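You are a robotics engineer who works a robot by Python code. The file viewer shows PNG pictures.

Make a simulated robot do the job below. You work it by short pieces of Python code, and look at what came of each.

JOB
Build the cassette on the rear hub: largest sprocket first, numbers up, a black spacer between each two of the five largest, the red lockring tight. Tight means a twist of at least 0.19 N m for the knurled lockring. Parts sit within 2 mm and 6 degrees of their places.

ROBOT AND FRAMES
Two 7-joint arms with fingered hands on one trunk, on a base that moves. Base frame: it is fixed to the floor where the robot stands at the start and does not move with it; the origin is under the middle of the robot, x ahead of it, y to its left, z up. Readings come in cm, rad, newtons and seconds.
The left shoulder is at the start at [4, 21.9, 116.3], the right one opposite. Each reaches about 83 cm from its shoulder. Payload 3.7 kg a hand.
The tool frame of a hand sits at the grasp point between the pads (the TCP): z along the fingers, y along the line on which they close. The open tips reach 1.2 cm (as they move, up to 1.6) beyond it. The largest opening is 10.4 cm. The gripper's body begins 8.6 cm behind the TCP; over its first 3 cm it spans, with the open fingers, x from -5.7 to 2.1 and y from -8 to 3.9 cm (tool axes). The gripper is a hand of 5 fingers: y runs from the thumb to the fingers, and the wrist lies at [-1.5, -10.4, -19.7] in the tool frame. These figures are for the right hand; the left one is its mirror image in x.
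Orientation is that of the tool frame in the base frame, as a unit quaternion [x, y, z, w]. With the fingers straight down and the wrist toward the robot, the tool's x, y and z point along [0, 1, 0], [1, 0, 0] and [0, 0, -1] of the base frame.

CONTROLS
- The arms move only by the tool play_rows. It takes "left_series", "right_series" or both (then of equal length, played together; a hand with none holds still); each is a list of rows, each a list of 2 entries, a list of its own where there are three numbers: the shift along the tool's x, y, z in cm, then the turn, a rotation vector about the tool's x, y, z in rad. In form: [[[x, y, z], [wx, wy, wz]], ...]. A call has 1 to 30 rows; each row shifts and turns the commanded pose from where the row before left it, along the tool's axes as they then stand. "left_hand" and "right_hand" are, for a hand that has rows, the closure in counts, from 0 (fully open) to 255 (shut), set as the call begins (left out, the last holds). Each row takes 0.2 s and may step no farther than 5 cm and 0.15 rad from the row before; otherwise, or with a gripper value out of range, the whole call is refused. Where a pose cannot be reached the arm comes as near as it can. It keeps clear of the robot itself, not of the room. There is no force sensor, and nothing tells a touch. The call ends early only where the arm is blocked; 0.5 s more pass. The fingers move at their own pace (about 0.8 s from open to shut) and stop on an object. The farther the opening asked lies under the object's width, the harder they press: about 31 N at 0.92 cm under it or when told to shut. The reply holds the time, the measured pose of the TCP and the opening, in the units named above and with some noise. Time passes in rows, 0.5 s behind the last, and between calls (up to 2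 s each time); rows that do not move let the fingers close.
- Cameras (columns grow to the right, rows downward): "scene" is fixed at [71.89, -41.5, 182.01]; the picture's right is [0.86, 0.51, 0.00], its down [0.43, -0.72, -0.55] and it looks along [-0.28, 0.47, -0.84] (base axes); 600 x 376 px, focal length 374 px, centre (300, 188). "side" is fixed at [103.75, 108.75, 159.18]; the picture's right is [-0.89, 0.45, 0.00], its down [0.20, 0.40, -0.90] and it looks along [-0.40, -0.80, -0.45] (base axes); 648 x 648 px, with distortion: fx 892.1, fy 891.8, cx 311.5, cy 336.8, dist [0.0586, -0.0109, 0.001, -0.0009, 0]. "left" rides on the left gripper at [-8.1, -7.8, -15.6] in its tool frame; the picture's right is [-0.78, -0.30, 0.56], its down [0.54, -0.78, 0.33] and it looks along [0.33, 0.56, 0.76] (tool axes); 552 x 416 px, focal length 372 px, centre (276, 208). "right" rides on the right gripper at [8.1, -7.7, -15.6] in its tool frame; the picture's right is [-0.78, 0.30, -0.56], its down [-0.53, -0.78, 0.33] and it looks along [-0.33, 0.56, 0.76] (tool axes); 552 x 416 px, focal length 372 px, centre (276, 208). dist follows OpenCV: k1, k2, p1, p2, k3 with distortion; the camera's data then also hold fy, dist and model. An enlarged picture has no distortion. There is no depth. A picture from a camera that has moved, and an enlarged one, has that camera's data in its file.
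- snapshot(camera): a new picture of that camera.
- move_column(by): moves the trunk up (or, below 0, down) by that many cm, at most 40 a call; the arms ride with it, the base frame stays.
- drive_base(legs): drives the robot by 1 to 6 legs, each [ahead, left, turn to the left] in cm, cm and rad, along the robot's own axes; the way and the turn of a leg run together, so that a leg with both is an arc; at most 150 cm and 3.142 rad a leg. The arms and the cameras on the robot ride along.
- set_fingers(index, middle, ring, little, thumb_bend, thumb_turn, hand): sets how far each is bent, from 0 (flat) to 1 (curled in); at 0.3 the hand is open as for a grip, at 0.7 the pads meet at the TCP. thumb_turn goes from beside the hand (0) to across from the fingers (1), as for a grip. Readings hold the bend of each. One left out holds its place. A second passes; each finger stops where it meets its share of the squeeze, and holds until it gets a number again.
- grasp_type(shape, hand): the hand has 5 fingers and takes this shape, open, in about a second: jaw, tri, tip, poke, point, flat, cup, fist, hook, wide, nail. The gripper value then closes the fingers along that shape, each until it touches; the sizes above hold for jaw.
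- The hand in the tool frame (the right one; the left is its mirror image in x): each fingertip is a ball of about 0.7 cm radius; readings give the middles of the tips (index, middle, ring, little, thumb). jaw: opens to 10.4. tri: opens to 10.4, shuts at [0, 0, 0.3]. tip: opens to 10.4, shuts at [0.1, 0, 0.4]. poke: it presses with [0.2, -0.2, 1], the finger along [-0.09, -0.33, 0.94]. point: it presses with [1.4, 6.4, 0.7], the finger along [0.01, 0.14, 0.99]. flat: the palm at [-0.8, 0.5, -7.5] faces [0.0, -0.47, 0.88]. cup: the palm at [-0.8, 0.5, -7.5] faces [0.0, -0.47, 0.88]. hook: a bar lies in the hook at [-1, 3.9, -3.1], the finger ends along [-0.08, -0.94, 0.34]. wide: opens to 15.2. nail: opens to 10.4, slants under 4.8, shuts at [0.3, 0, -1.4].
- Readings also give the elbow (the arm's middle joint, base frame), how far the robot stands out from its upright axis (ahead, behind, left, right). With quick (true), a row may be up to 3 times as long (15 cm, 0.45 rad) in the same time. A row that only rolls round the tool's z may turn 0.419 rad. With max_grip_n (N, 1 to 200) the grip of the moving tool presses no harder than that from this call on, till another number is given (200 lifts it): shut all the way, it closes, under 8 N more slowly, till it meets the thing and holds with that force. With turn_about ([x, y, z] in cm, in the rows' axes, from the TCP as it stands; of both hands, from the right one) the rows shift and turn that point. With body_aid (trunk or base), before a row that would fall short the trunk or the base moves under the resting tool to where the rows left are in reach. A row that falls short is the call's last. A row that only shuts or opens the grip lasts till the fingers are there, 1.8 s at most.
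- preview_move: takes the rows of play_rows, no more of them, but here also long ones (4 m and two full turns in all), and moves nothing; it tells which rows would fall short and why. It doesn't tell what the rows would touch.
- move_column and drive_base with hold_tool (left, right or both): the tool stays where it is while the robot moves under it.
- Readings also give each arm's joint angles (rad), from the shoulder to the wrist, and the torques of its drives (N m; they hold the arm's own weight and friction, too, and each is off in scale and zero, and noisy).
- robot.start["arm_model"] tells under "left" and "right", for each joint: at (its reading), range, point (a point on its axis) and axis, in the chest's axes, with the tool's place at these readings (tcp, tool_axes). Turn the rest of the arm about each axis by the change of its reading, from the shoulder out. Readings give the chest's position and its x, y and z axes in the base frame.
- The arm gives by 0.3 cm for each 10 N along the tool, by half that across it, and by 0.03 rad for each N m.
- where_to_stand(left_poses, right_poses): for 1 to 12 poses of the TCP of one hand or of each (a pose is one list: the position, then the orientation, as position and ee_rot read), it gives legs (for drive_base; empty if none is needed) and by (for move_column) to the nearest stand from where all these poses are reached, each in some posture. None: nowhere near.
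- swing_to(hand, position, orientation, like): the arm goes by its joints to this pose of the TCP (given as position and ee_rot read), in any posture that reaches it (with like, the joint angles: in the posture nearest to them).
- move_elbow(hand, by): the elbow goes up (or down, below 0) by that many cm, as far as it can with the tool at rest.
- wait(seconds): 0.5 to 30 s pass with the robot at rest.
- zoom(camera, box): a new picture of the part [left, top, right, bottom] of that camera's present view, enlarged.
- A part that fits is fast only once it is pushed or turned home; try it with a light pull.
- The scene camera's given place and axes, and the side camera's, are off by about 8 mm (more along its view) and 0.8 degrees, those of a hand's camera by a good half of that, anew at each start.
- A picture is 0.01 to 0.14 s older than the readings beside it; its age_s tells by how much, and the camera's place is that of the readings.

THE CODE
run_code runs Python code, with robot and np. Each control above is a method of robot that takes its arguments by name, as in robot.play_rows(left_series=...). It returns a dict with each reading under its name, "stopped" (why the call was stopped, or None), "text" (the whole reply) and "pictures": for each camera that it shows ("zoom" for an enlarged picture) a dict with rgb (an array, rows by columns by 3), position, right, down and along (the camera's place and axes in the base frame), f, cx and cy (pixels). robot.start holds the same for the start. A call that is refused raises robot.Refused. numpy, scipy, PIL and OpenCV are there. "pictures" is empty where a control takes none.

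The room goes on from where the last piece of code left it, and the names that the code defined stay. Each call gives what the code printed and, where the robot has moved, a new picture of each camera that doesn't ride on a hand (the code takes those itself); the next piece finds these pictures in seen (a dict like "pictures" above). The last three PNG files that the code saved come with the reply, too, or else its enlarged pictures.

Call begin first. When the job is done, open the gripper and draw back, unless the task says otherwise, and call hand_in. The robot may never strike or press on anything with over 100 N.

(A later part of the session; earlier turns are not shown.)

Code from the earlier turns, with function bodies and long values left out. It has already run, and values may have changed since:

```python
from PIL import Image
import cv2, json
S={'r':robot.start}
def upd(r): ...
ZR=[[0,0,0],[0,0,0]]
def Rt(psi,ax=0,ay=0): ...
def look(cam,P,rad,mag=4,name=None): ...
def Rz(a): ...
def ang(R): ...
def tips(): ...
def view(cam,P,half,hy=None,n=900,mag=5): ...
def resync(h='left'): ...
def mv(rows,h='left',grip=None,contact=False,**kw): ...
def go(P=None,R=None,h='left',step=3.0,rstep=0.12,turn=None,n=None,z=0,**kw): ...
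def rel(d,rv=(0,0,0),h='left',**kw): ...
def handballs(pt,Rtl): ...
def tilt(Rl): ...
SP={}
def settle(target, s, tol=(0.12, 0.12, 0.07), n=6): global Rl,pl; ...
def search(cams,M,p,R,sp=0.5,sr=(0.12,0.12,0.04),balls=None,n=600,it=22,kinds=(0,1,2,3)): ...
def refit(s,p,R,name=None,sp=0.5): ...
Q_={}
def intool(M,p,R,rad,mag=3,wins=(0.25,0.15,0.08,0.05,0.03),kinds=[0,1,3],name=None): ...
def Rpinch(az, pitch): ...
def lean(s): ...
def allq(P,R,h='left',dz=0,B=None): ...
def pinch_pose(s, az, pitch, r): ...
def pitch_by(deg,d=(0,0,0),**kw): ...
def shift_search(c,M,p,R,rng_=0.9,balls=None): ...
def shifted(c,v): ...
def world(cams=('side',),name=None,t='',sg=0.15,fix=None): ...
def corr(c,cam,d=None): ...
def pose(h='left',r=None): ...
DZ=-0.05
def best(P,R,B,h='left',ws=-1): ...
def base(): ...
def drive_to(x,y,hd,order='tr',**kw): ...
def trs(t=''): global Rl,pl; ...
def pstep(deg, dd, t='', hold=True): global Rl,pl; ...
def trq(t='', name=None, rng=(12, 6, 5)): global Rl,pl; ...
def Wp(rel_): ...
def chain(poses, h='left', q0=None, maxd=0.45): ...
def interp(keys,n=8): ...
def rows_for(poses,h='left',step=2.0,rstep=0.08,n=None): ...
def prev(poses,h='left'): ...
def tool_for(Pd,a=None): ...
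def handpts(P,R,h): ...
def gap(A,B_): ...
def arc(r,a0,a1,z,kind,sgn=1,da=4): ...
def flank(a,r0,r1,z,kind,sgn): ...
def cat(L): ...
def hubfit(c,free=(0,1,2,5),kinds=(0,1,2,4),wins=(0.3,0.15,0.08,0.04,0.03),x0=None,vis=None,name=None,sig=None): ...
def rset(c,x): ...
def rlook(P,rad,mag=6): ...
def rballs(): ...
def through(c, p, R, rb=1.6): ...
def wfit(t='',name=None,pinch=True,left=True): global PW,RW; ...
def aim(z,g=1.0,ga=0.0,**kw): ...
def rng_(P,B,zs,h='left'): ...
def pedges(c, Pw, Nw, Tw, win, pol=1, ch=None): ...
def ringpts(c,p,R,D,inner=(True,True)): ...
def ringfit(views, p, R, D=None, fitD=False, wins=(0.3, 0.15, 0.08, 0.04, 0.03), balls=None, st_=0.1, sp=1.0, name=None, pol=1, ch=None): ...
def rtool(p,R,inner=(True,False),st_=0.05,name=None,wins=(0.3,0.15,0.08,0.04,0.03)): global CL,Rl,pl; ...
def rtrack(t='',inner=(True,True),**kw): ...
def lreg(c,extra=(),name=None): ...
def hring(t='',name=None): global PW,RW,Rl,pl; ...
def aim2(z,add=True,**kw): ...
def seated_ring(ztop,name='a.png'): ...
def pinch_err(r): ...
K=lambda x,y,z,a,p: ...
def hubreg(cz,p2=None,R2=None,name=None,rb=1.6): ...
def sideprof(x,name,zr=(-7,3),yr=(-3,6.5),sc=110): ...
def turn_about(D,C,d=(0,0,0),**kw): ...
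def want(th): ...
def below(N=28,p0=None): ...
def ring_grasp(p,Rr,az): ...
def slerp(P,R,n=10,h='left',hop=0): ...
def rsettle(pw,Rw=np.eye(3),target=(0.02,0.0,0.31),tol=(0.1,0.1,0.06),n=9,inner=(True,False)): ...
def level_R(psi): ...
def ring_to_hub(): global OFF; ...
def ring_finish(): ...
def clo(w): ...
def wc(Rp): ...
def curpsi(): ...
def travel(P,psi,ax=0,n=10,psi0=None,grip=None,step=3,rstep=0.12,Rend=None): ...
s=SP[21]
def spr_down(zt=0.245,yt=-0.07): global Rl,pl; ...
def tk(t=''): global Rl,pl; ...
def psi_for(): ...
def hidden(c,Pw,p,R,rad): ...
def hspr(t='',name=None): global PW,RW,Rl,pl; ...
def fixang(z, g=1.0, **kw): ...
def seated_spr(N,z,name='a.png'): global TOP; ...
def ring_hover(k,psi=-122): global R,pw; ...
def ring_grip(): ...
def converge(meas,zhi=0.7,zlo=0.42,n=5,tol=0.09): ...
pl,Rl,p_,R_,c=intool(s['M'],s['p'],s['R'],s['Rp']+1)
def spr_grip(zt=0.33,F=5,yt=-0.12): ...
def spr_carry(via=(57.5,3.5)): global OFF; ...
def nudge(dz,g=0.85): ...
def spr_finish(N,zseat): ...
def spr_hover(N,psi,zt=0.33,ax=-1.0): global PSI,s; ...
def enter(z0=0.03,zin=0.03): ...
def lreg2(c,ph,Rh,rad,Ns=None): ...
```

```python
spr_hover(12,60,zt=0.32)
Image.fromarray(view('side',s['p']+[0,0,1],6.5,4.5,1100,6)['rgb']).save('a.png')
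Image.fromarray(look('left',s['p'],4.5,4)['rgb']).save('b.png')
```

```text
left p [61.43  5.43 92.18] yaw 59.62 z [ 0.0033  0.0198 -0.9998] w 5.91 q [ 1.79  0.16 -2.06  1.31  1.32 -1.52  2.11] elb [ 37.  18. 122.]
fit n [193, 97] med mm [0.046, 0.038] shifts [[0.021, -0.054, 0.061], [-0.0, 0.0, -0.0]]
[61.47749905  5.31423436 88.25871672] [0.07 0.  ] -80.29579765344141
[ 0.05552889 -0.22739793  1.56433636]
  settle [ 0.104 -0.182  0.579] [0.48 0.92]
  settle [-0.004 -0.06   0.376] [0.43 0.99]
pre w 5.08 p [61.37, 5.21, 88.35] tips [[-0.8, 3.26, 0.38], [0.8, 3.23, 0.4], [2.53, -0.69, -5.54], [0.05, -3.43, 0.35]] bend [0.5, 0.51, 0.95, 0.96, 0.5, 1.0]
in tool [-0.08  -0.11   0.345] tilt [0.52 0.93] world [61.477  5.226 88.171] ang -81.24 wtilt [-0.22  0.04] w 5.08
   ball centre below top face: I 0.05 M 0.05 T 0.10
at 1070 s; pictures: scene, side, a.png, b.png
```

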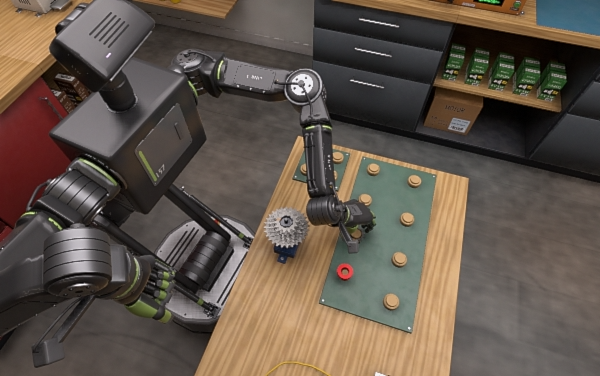

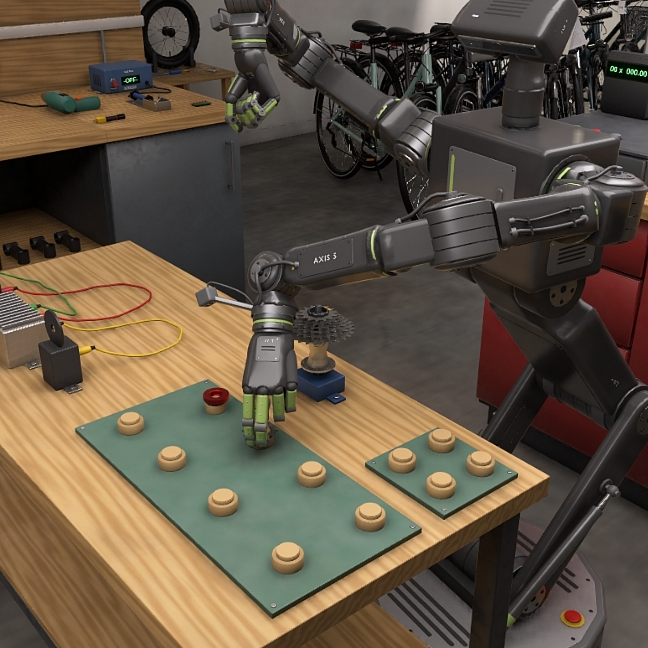

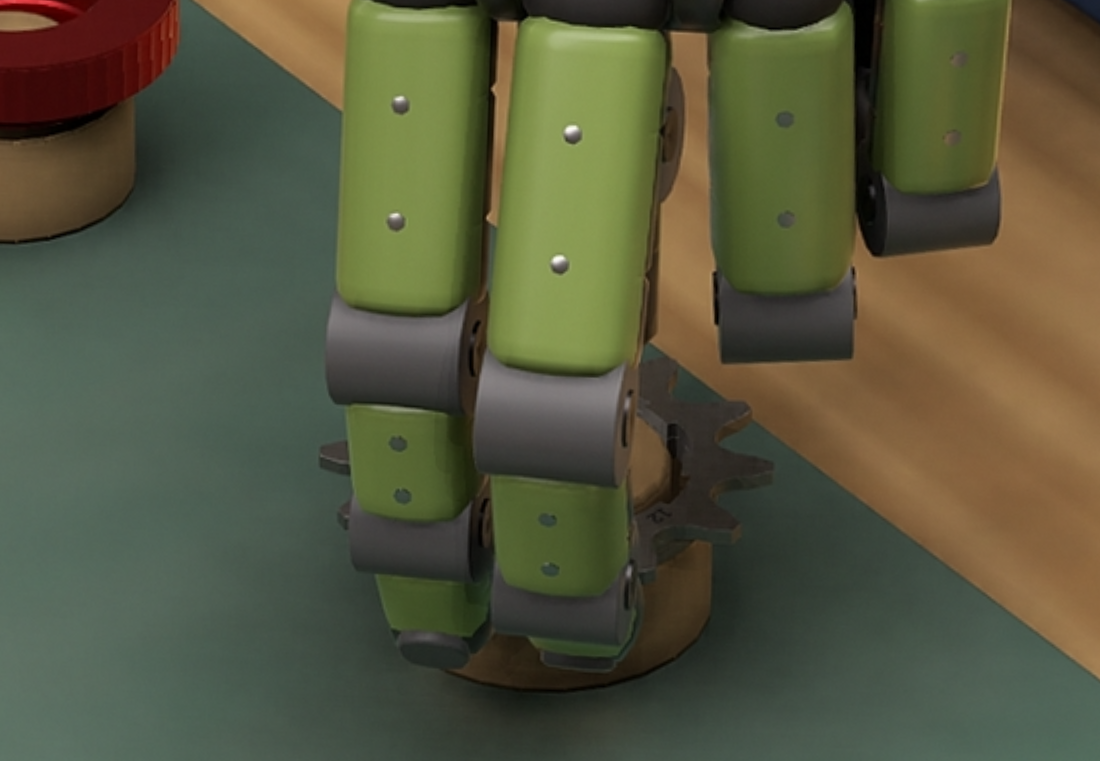

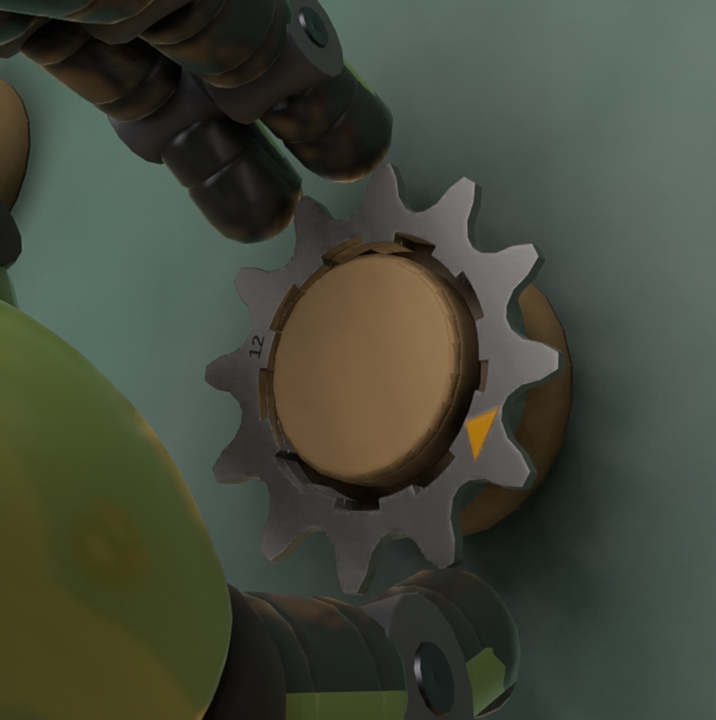

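```python
spr_grip(0.32,F=5,yt=-0.1)
Image.fromarray(look('left',s['p'],4.5,4)['rgb']).save('b.png')
```

```text
settle [-0.083 -0.114  0.34 ] [0.49 1.02]
pre in tool [-0.08 -0.11  0.34] [0.46 0.94] depth [0.05, 0.06, 0.1] w 5.08 | world [61.48  5.23 88.17] ang 278.80 [-0.16  0.01] q0.84
5N in tool [-0.1  -0.14  0.36] [0.4  1.07] depth [0.05, 0.14, 0.01] w 4.63 | world [61.47  5.19 88.17] ang 278.64 [-0.03  0.1 ] q0.85
up in tool [-0.09 -0.2   0.48] [-0.14 -2.89] depth [0.06, 0.23, -0.29] w 4.52 | world [61.48  5.14 88.43] ang 278.33 [-1.52 -3.6 ] q0.85
wait in tool [-0.06 -0.4   0.54] [-1.04 -7.56] depth [0.28, 0.15, -0.48] w 4.17 | world [61.54  5.11 88.43] ang 278.54 [-3.18 -8.11] q0.90
at 1075 s; pictures: scene, side, a.png, b.png
```

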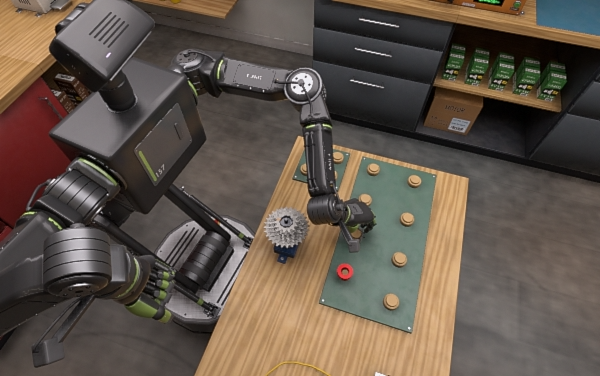

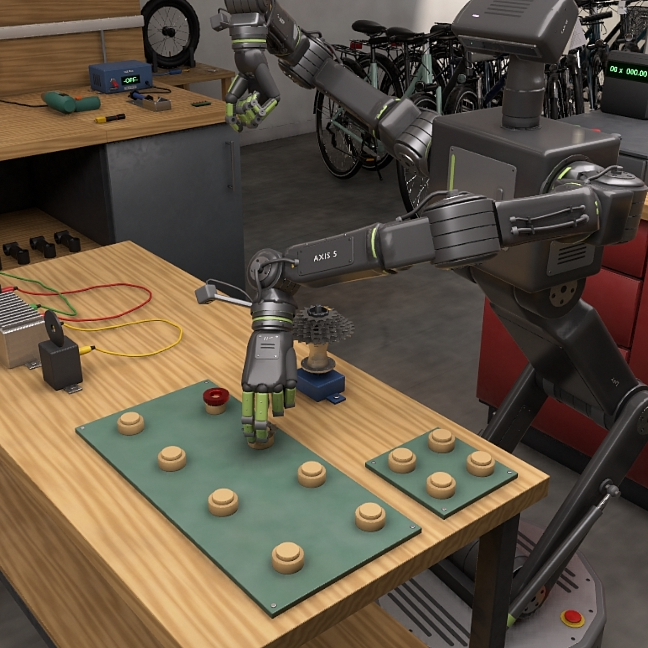

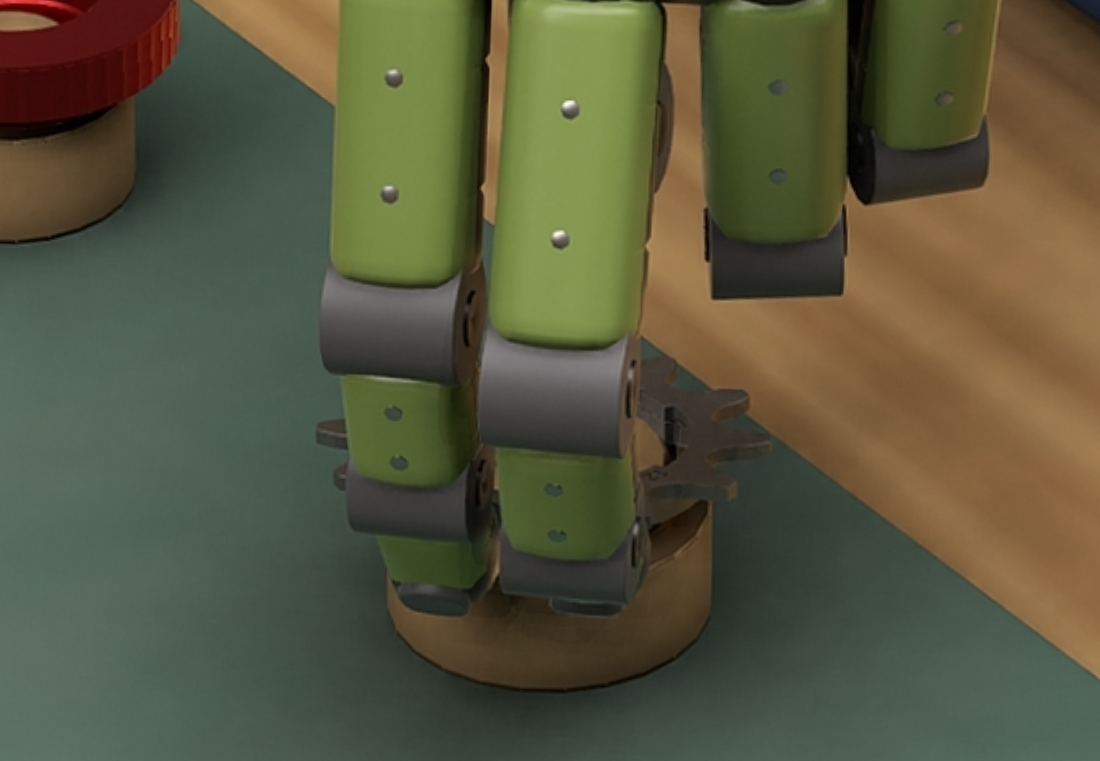

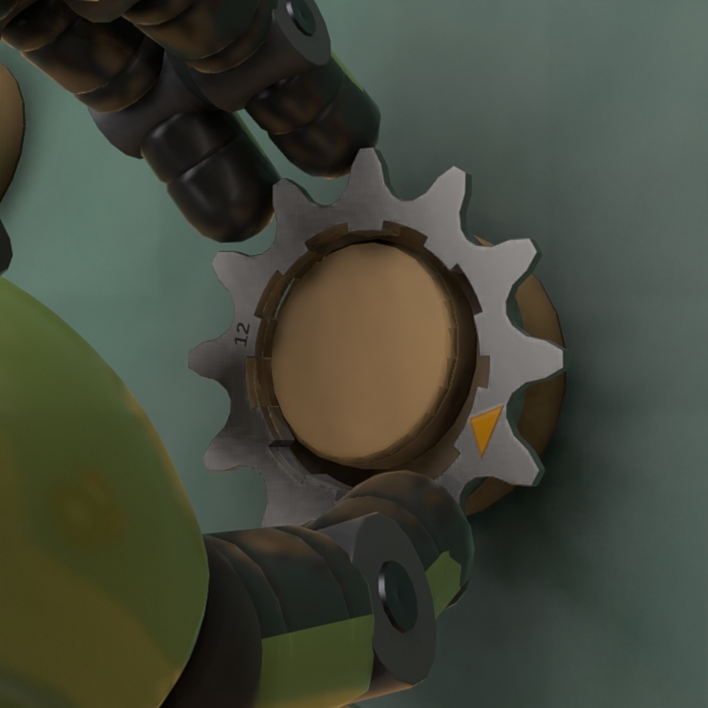

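```python
mv([ZR]*3,grip=clo(wc(s['Rp'])+0.7),contact=True);tk('open')
print(s['p'],ang(s['R']))
print(tips())
```

```text
searched: q 0.19 -> 0.72
open in tool [-0.15 -1.28  0.74] [ -7.15 -34.12] depth [2.46, 2.83, -1.45] w 5.31 | world [61.08  4.27 88.03] ang 285.58 [-11.17 -33.82] q0.72
[61.47749905  5.31423436 88.25871672] -80.29579765344141
[[-0.98  3.41  0.33]
 [ 0.92  3.31  0.46]
 [ 2.49 -0.72 -5.49]
 [ 3.69 -0.85 -6.23]
 [-0.03 -3.5   0.3 ]]
at 1077 s; pictures: scene, side, 4050_zoom.png, 4051_zoom.png
```

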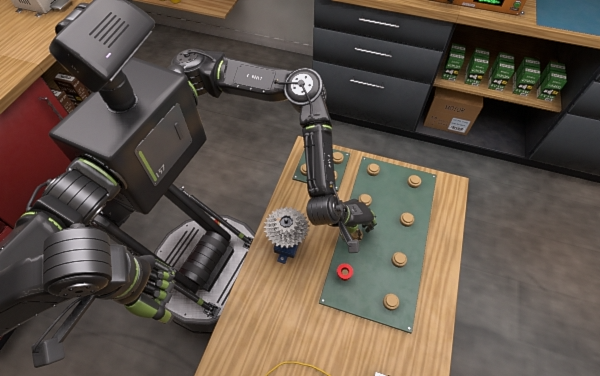

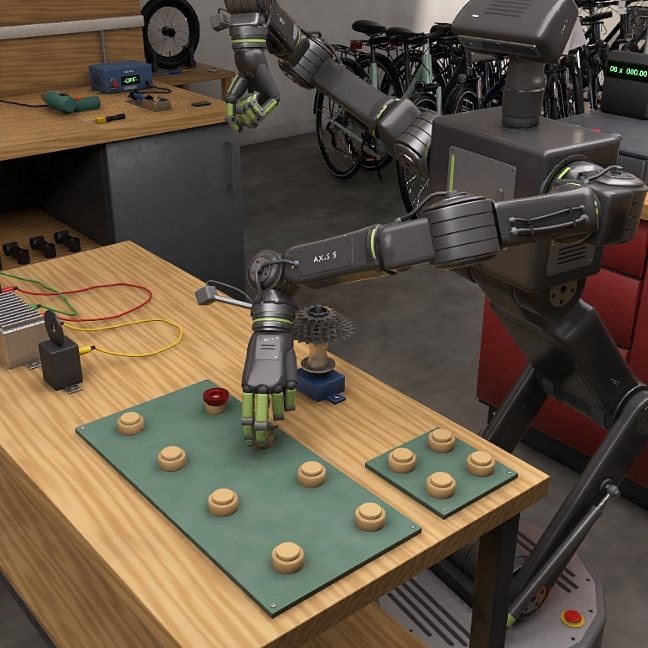

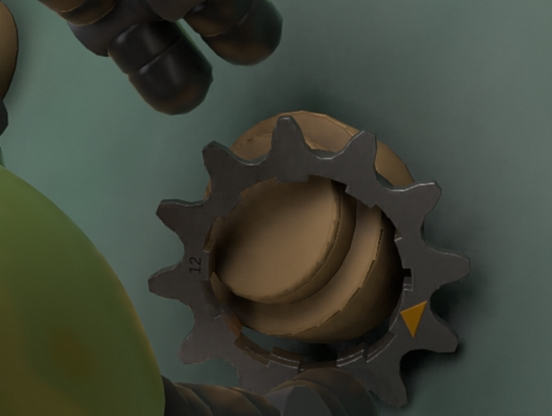

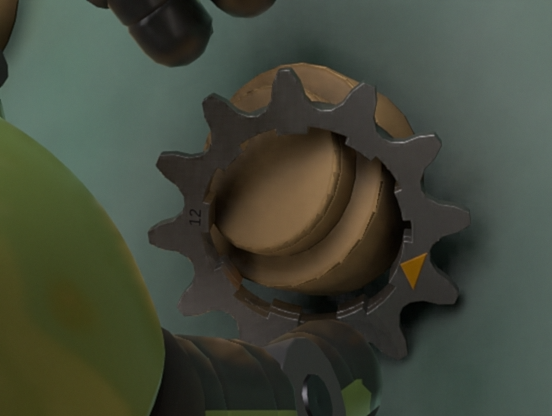

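```python
import types
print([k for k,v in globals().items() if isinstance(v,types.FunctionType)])
pt,Rtl=pose();s['p'],s['R']=pt+Rtl@pl,Rtl@Rl
mv([ZR]*2,grip=clo(wc(s['Rp'])+1.6),contact=True)
rel([0,0,4],step=1.5)
refit(s,s['p'],s['R'],name='a.png',sp=0.4)
print(s['R'][:,2])
Image.fromarray(look('left',s['p'],4.5,4)['rgb']).save('b.png')
```

```text
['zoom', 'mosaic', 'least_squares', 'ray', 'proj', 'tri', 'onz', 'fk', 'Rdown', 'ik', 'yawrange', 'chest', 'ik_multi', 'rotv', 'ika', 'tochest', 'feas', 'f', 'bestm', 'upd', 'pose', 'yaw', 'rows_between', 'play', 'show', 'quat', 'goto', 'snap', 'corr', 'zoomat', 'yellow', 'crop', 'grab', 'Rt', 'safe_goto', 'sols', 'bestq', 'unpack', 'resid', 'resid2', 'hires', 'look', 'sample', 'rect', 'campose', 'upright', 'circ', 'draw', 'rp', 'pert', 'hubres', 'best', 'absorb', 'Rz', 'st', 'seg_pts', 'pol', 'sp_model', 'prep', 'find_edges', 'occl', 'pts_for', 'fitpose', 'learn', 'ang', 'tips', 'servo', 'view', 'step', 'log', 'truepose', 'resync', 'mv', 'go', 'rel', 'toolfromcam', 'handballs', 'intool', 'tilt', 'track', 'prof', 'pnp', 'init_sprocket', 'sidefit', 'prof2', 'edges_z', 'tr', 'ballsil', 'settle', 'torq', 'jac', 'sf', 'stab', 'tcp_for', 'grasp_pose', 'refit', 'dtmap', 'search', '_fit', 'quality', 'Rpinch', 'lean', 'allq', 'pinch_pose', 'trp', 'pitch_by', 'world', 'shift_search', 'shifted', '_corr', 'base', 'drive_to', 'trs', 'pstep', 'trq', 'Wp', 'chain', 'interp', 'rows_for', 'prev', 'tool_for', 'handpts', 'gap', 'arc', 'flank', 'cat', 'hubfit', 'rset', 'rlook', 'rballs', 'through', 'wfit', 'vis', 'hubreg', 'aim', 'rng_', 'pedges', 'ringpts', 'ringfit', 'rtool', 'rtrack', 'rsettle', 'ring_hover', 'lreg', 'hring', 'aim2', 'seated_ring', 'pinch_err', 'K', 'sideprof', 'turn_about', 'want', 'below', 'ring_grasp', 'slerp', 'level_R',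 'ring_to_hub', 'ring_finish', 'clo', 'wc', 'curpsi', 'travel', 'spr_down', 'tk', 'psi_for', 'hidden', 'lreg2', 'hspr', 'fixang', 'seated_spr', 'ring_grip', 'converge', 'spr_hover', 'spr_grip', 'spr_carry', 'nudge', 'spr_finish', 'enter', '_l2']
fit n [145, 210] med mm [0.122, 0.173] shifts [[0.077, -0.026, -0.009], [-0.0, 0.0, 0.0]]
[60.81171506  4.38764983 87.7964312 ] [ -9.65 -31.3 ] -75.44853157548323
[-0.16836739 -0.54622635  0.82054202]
at 1078 s; pictures: scene, side, a.png, b.png
```

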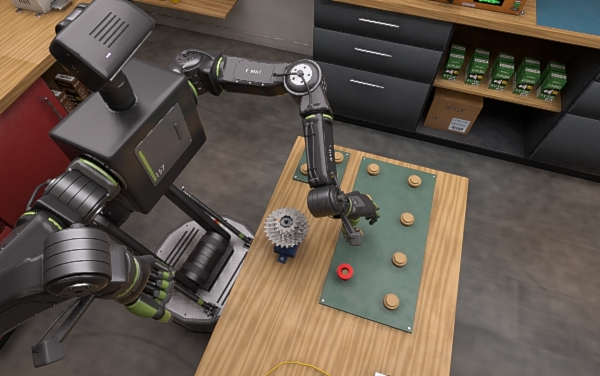

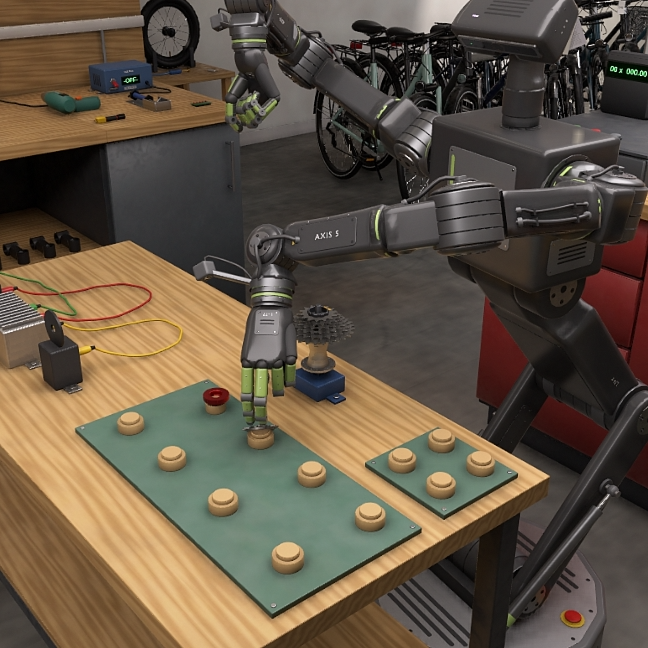

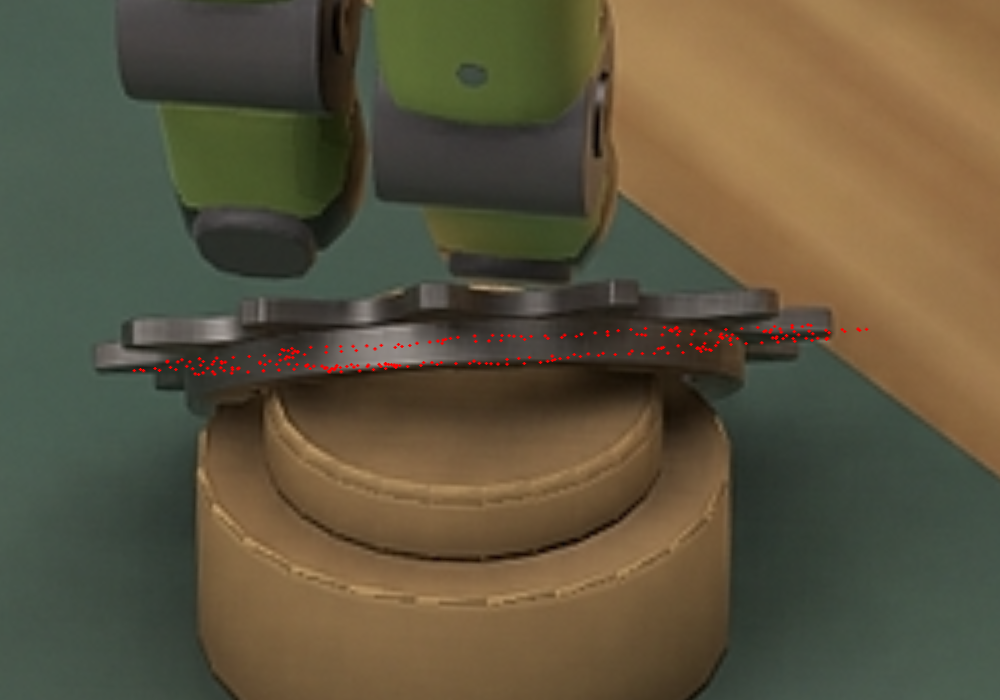

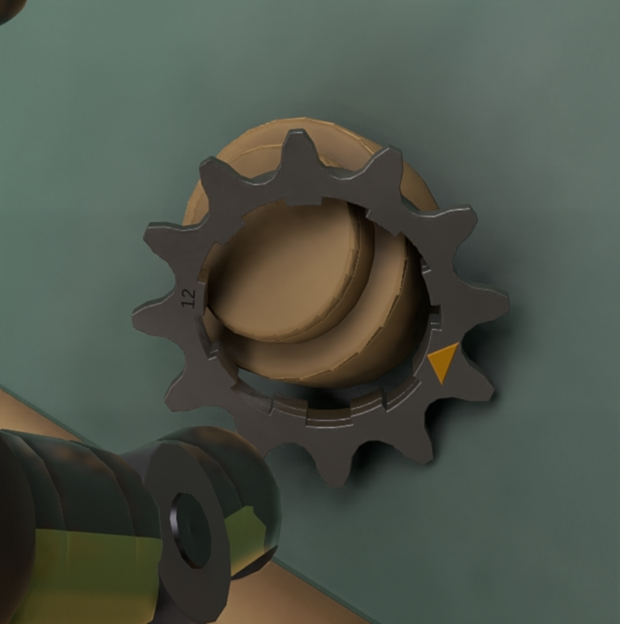

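```python
pl,Rl,p_,R_,c=intool(s['M'],np.array([61.08,4.27,88.03]),s['R'],s['Rp']+1,name='b.png');print(p_,tilt(R_),ang(R_),Q_['q'],DZ)
s['p'],s['R']=p_,R_;print(lean(s))
PG=np.array([61.48,5.23,88.17]);print(p_-PG)
def thumb():
    pt,Rtl=pose();return pt+Rtl@(tips()[4]-[0,0,DZ])
print(thumb(),tips(),S['r']['left_width'])
lam=lean(s)[0];U=-Rz(lam)[:,0];print(U)
print(Rt(60,-8)[:,1])
```

```text
[60.96063157  4.17276889 88.18423525] [-11.94 -33.49] -75.09850090434541 0.7062146892655368 -0.05
(np.float64(-109.61950533453931), np.float64(38.35351439433228))
[-0.51936843 -1.05723111  0.01423525]
[59.63530057  1.95565008 92.3013163 ] [[-0.9   3.75  0.37]
 [ 0.92  3.75  0.4 ]
 [ 2.49 -0.72 -5.49]
 [ 3.51 -0.76 -6.19]
 [ 0.03 -3.91  0.36]] 6.23
[0.33577226 0.9419432  0.        ]
[0.49513403 0.8575973  0.1391731 ]
at 1078 s; pictures: b.png
```

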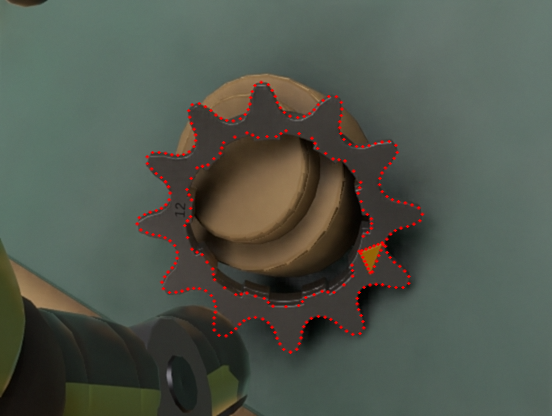

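```python
U=Rz(67)[:,0]
def thumb_to(u,z,v=0,**kw):
    T=np.array([PG[0],PG[1],z])+u*U+v*np.cross([0,0,1],U);return rel(T-thumb(),**kw)
def tstat(t='',fit=True,name='b.png'):
    global pl,Rl
    T=thumb()-PG;V=np.cross([0,0,1],U);print(t,'thumb u %.2f v %.2f z %.2f'%(T@U,T@V,T[2]+PG[2]),end=' | ')
    try:
        pl,Rl,p_,R_,c=intool(s['M'],s['p'],s['R'],s['Rp']+1.2);s['p'],s['R']=p_,R_;d=p_-PG
        print('part u %.2f v %.2f z %.2f'%(d@U,d@V,p_[2]),np.round(lean(s),1),'ang %.1f q%.2f'%(ang(R_),Q_['q']))
    except Exception as e: print(e)
    Image.fromarray(look('left',PG,4.5,4)['rgb']).save(name)
go(None,Rt(65,-3));thumb_to(-0.9,91.0,step=1.5);tstat('over')
thumb_to(-0.9,89.8,step=0.6);tstat('lower')
Image.fromarray(view('side',PG+[0,0,1],6.5,4.5,1100,6)['rgb']).save('a.png')
```

```text
over thumb u -0.82 v 0.08 z 91.06 | part u -0.99 v 0.12 z 88.11 [-109.    39.9] ang -74.3 q0.76
lower thumb u -0.84 v -0.22 z 89.82 | part u -1.09 v -0.00 z 87.91 [-109.    39.8] ang -74.2 q0.79
at 1081 s; pictures: scene, side, b.png, a.png
```

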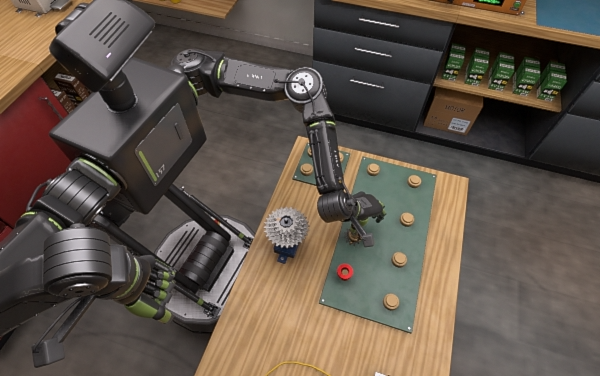

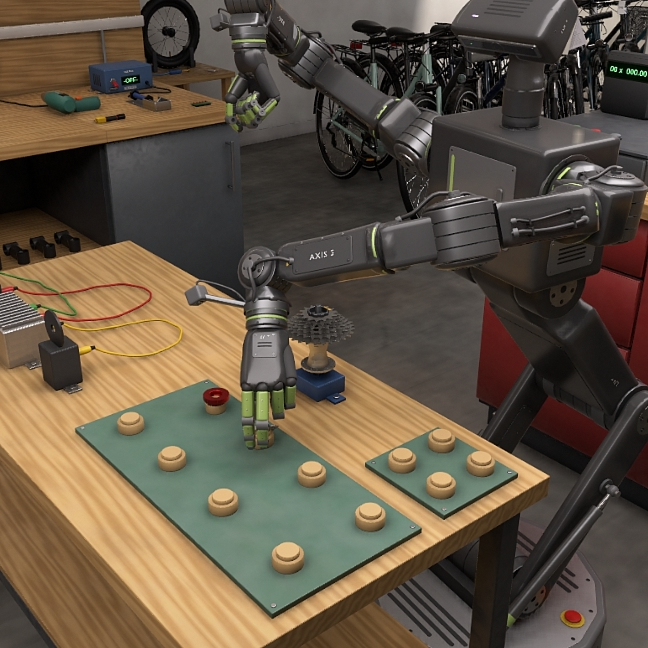

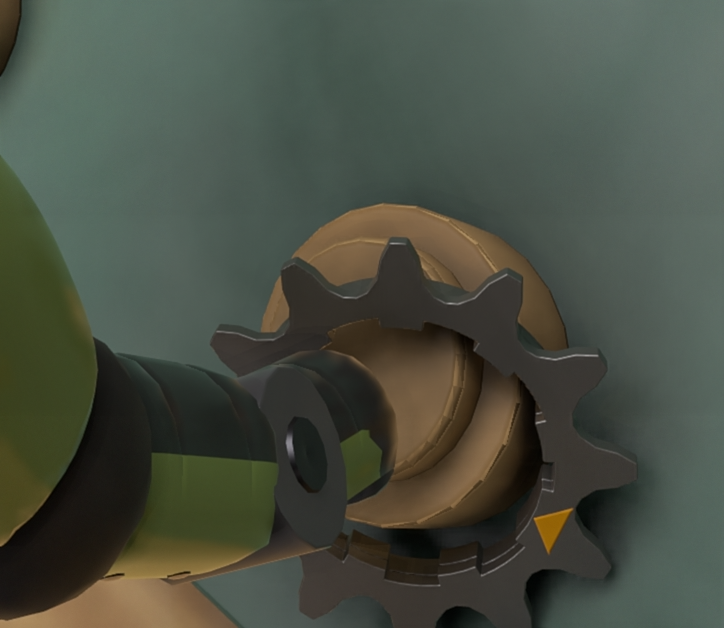

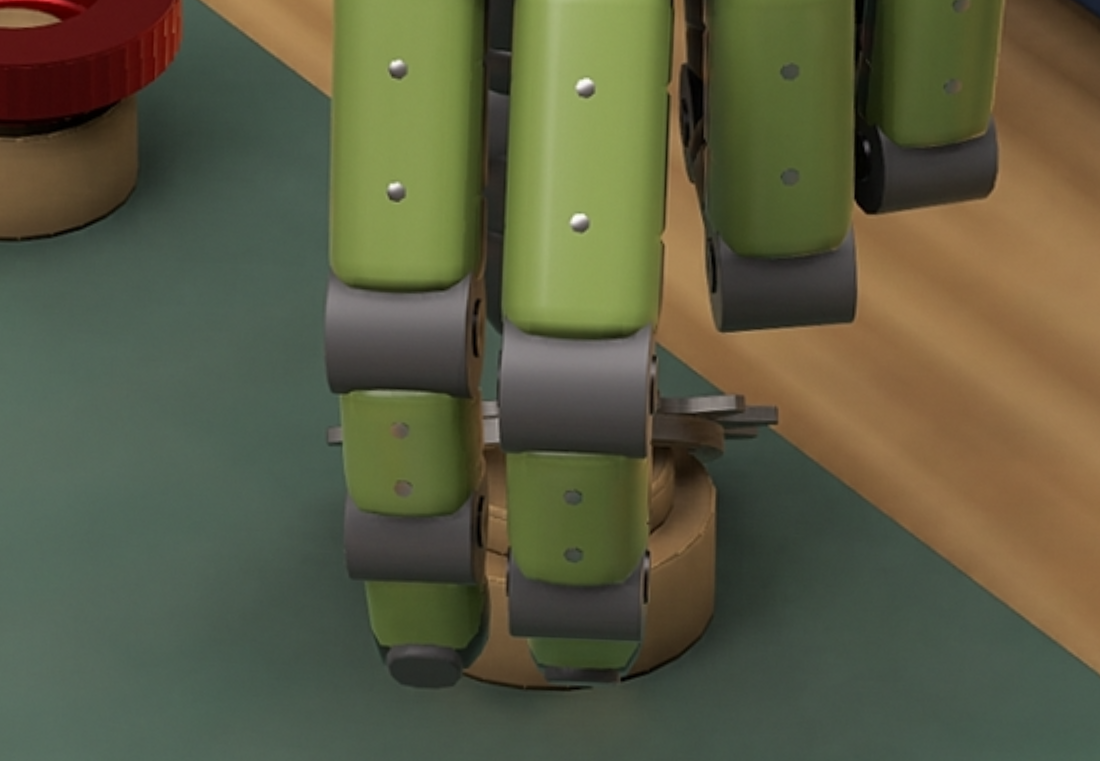

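```python
thumb_to(-0.85,89.05,step=0.4,contact=True);tstat('in')
thumb_to(-0.3,89.05,step=0.2,contact=True);tstat('p1',name='a.png')
thumb_to(0.15,89.03,step=0.15,contact=True);tstat('p2')
```

```text
in thumb u -0.84 v -0.00 z 89.08 | part u -1.09 v 0.12 z 87.93 [-109.    39.9] ang -74.1 q0.79
p1 thumb u -0.41 v 0.06 z 89.10 | part u -0.95 v 0.16 z 88.10 [-109.8   38.6] ang -75.0 q0.65
p2 thumb u -0.03 v 0.06 z 89.12 | Method 'lm' doesn't work when the number of residuals is less than the number of variables.
at 1084 s; pictures: scene, side, a.png, b.png
```

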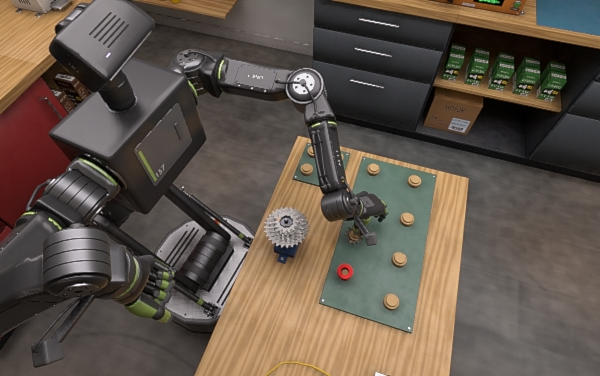

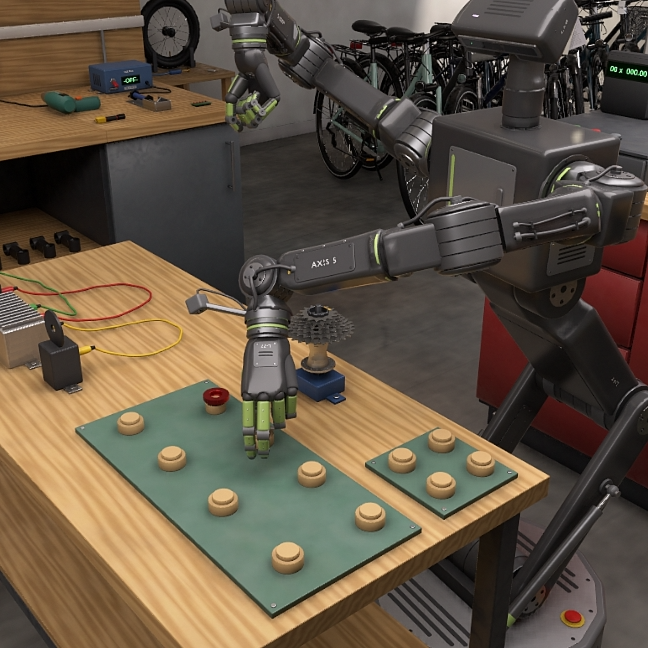

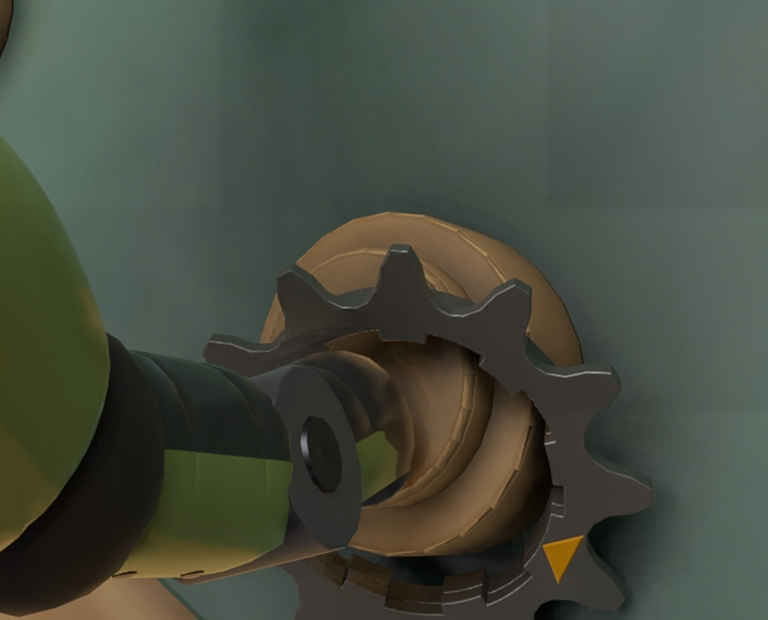

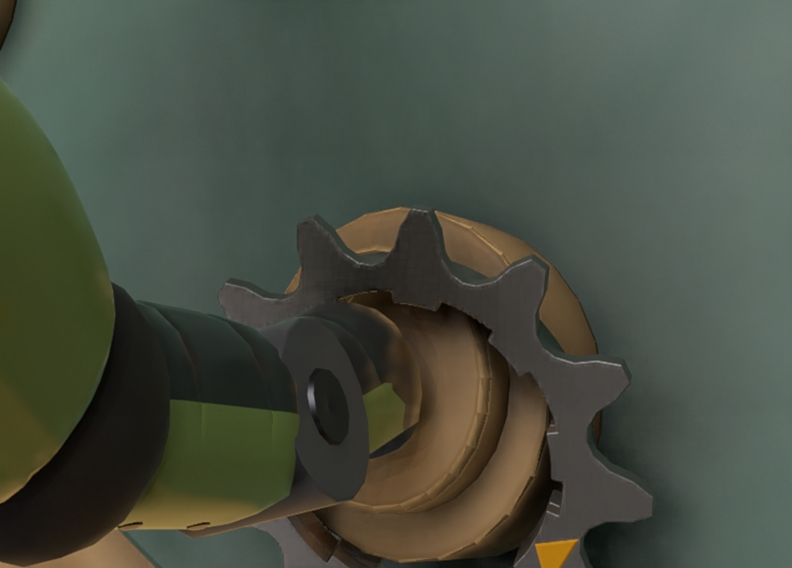

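```python
def tpic(name):
    T=thumb()-PG;V=np.cross([0,0,1],U);print('thumb u %.2f v %.2f z %.2f'%(T@U,T@V,T[2]+PG[2]))
    a=look('left',PG,4.5,4)['rgb'];b=view('side',PG+[0,0,.5],4,3,800,6)['rgb'];h=600
    Image.fromarray(np.concatenate([cv2.resize(a,(int(a.shape[1]*h/a.shape[0]),h)),cv2.resize(b,(800,600))],1)).save(name)
thumb_to(0.45,88.98,step=0.15,contact=True);tpic('a.png')
thumb_to(0.8,88.98,step=0.15,contact=True);tpic('b.png')
```

```text
thumb u 0.40 v 0.07 z 89.11
thumb u 0.90 v -0.07 z 88.97
at 1086 s; pictures: scene, side, a.png, b.png
```

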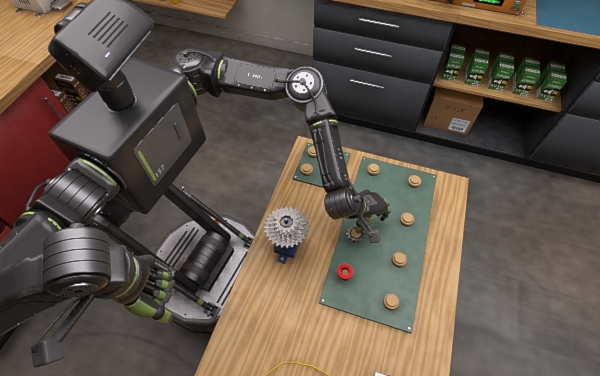

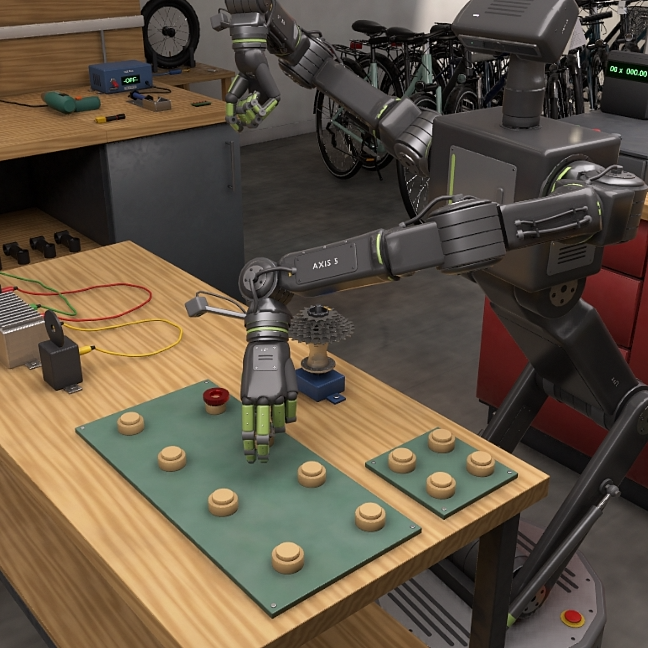

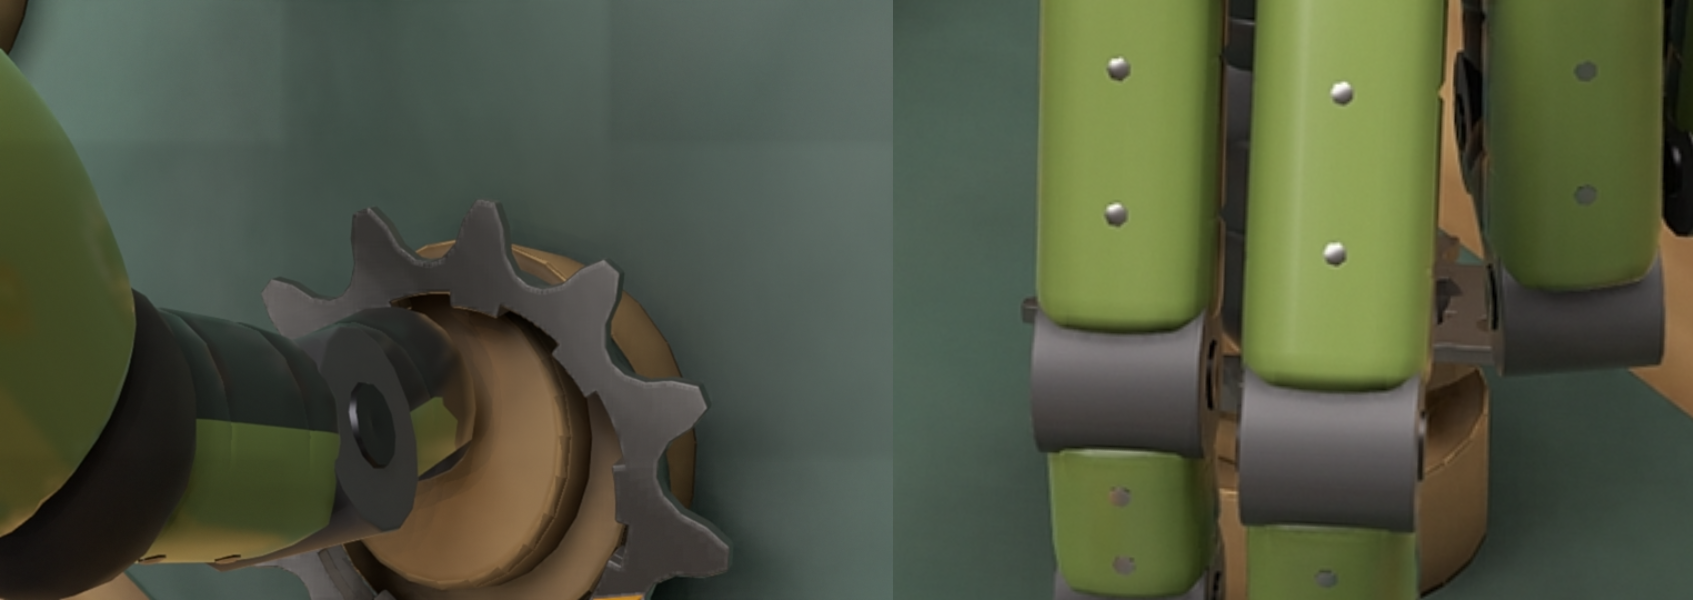

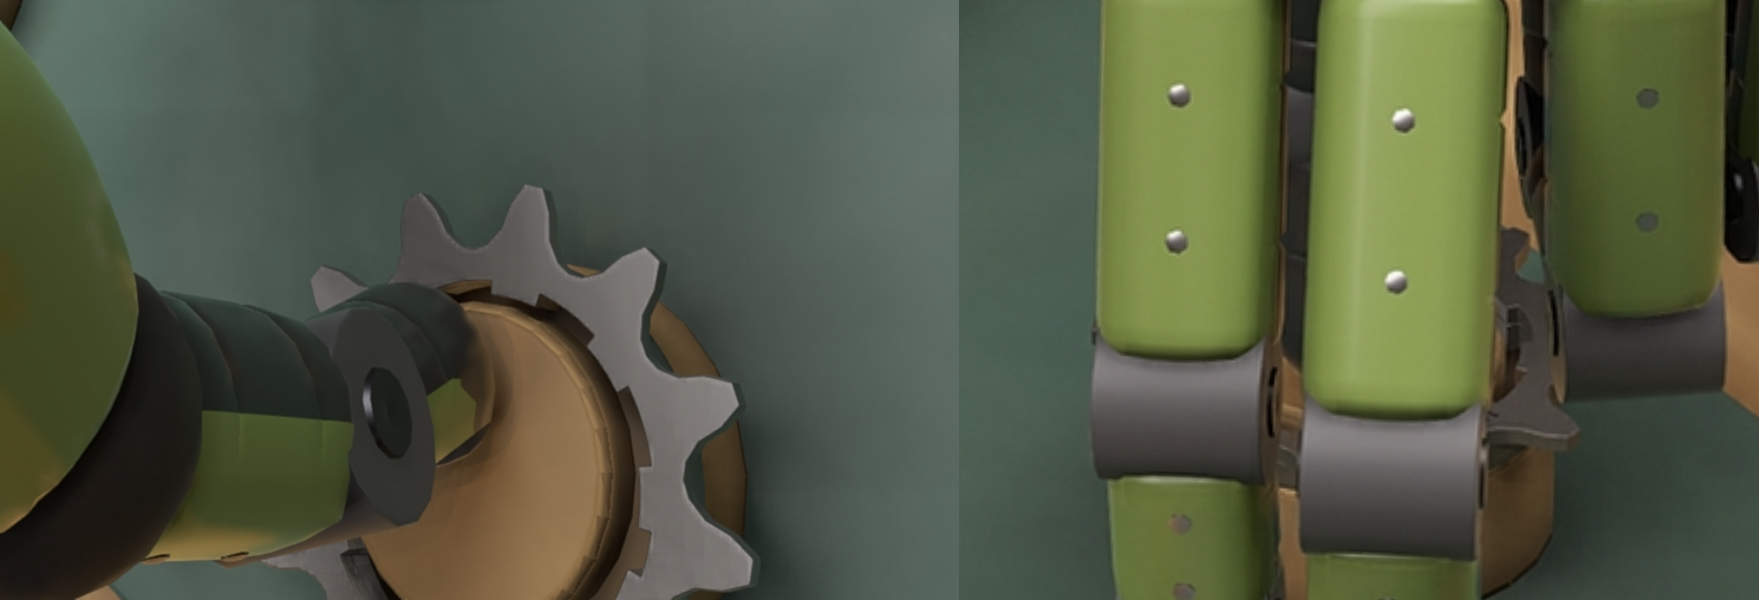

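```python
rel([0,0,3],step=1.0,contact=True);resync('left')
s['p'],s['R']=PG.copy(),Rz(-80)
go(PG+[0,0,4.5],Rt(60,-1),step=2,max_grip_n=2.5)
c=look('left',PG,4,3);B=handballs(*pose())
p1,R1=search([c],s['M'],PG,Rz(-80),0.3,(0.02,0.02,0.12),balls=B)
refit(s,p1,R1,sp=0)
pl,Rl,p_,R_,c=intool(s['M'],s['p'],s['R'],s['Rp']+1,name='b.png');print(p_,tilt(R_),ang(R_),Q_['q'])
```

```text
fit n [193, 231] med mm [0.04, 0.112] shifts [[-0.08, -0.058, 0.087], [0.0, 0.0, -0.0]]
[61.44295446  5.16351971 88.09445509] [0.26 0.44] -85.03278317058573
[61.36634712  5.0926577  88.20444001] [0.16 0.38] -85.0873299000663 0.9736842105263158
at 1088 s; pictures: scene, side, b.png
```

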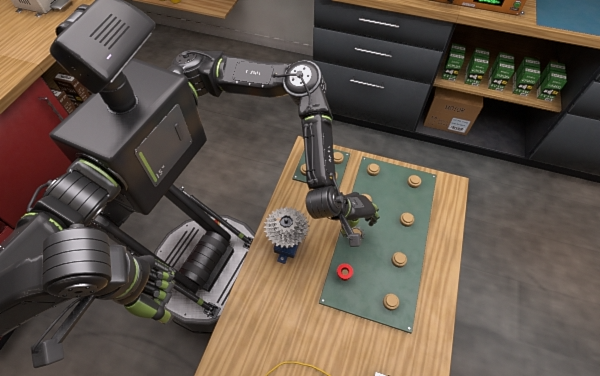

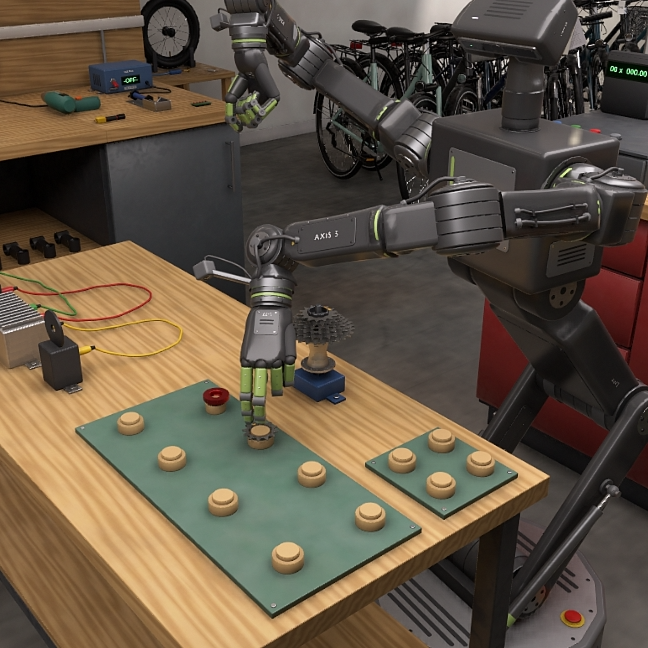

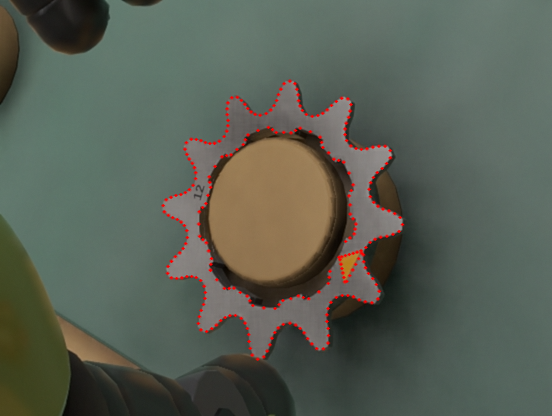

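```python
def depths():
    n=Rl[:,2];tp=tips();f=lambda x,y:pl[2]-(n[0]*(x-pl[0])+n[1]*(y-pl[1]))/n[2]
    return np.array([tp[i,2]-DZ-f(tp[i,0],tp[i,1]*s['Rp']/(s['Rp']+.7)) for i in(0,1,4)])
def okhold(lo=-0.06,hi=0.36):
    d=depths();return d.min()>lo and d.max()<hi
def putback(dz):
    if dz: rel([0,0,-dz],contact=True)
    mv([ZR]*3,grip=clo(wc(s['Rp'])+0.6),contact=True);print('PUT BACK')
def grip2(zt,F,yt=-0.1,grip=255):
    settle((0,yt,zt),s,tol=(0.1,0.12,0.04),n=9);tk('pre')
    mv([ZR]*3,grip=grip,contact=True,max_grip_n=F);tk('closed')
    if not okhold(0.03): return putback(0)
    upd(robot.wait(seconds=1.5));tk('held')
    if not okhold(0.03): return putback(0)
    rel([0,0,0.22],contact=True);tk('up')
    if not okhold(0.0): return putback(0.22)
    for i in range(3):
        upd(robot.wait(seconds=1));tk('wait')
        if not okhold(0.0): return putback(0.22)
    return True
spr_down(0.25,-0.1)
ok=grip2(0.25,2.5);print(ok)
```

```text
[ 0.05604412 -0.13520699  1.63458116]
  settle [-0.012 -0.093  0.301] [-0.2   1.14]
pre w 5.04 p [61.45, 5.41, 88.18] tips [[-0.9, 3.14, 0.49], [0.86, 3.22, 0.42], [2.49, -0.72, -5.49], [0.06, -3.3, 0.31]] bend [0.51, 0.51, 0.95, 0.96, 0.5, 1.0]
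in tool [-0.024 -0.084  0.258] tilt [-0.13  1.11] world [61.48   5.297 88.167] ang -85.01 wtilt [-0.05  0.05] w 5.04
   ball centre below top face: I 0.23 M 0.16 T 0.15
  settle [-0.028 -0.089  0.249] [-0.12  1.21]
pre in tool [-0.03 -0.09  0.25] [-0.1   1.14] depth [0.23, 0.17, 0.15] w 5.04 | world [61.48  5.29 88.17] ang 275.00 [-0.06  0.09] q0.82
closed in tool [-0.02 -0.16  0.26] [-0.12  1.1 ] depth [0.16, 0.14, 0.14] w 4.73 | world [61.44  5.21 88.18] ang 274.92 [-0.07  0.05] q0.85
held in tool [-0.03 -0.16  0.25] [-0.1   1.11] depth [0.18, 0.15, 0.14] w 4.74 | world [61.44  5.22 88.18] ang 274.78 [-0.07  0.08] q0.86
up in tool [-0.03 -0.15  0.28] [-1.98  0.7 ] depth [0.14, 0.17, 0.09] w 4.74 | world [61.49  5.27 88.41] ang 274.82 [ 1.39 -1.13] q0.85
wait in tool [-0.04 -0.14  0.3 ] [-2.8   0.63] depth [0.14, 0.17, 0.07] w 4.71 | world [61.5   5.28 88.38] ang 275.87 [ 2.06 -1.61] q0.88
wait in tool [ 0.01 -0.16  0.26] [-3.05  1.57] depth [0.13, 0.16, 0.19] w 4.8 | world [61.45  5.29 88.42] ang 274.87 [ 2.75 -0.93] q0.89
wait in tool [ 0.01 -0.16  0.26] [-3.09  1.59] depth [0.13, 0.16, 0.19] w 4.8 | world [61.45  5.29 88.42] ang 274.89 [ 2.79 -0.93] q0.86
True
at 1097 s; pictures: scene, side, 4179_zoom.png, 4182_zoom.png, 4183_zoom.png
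```

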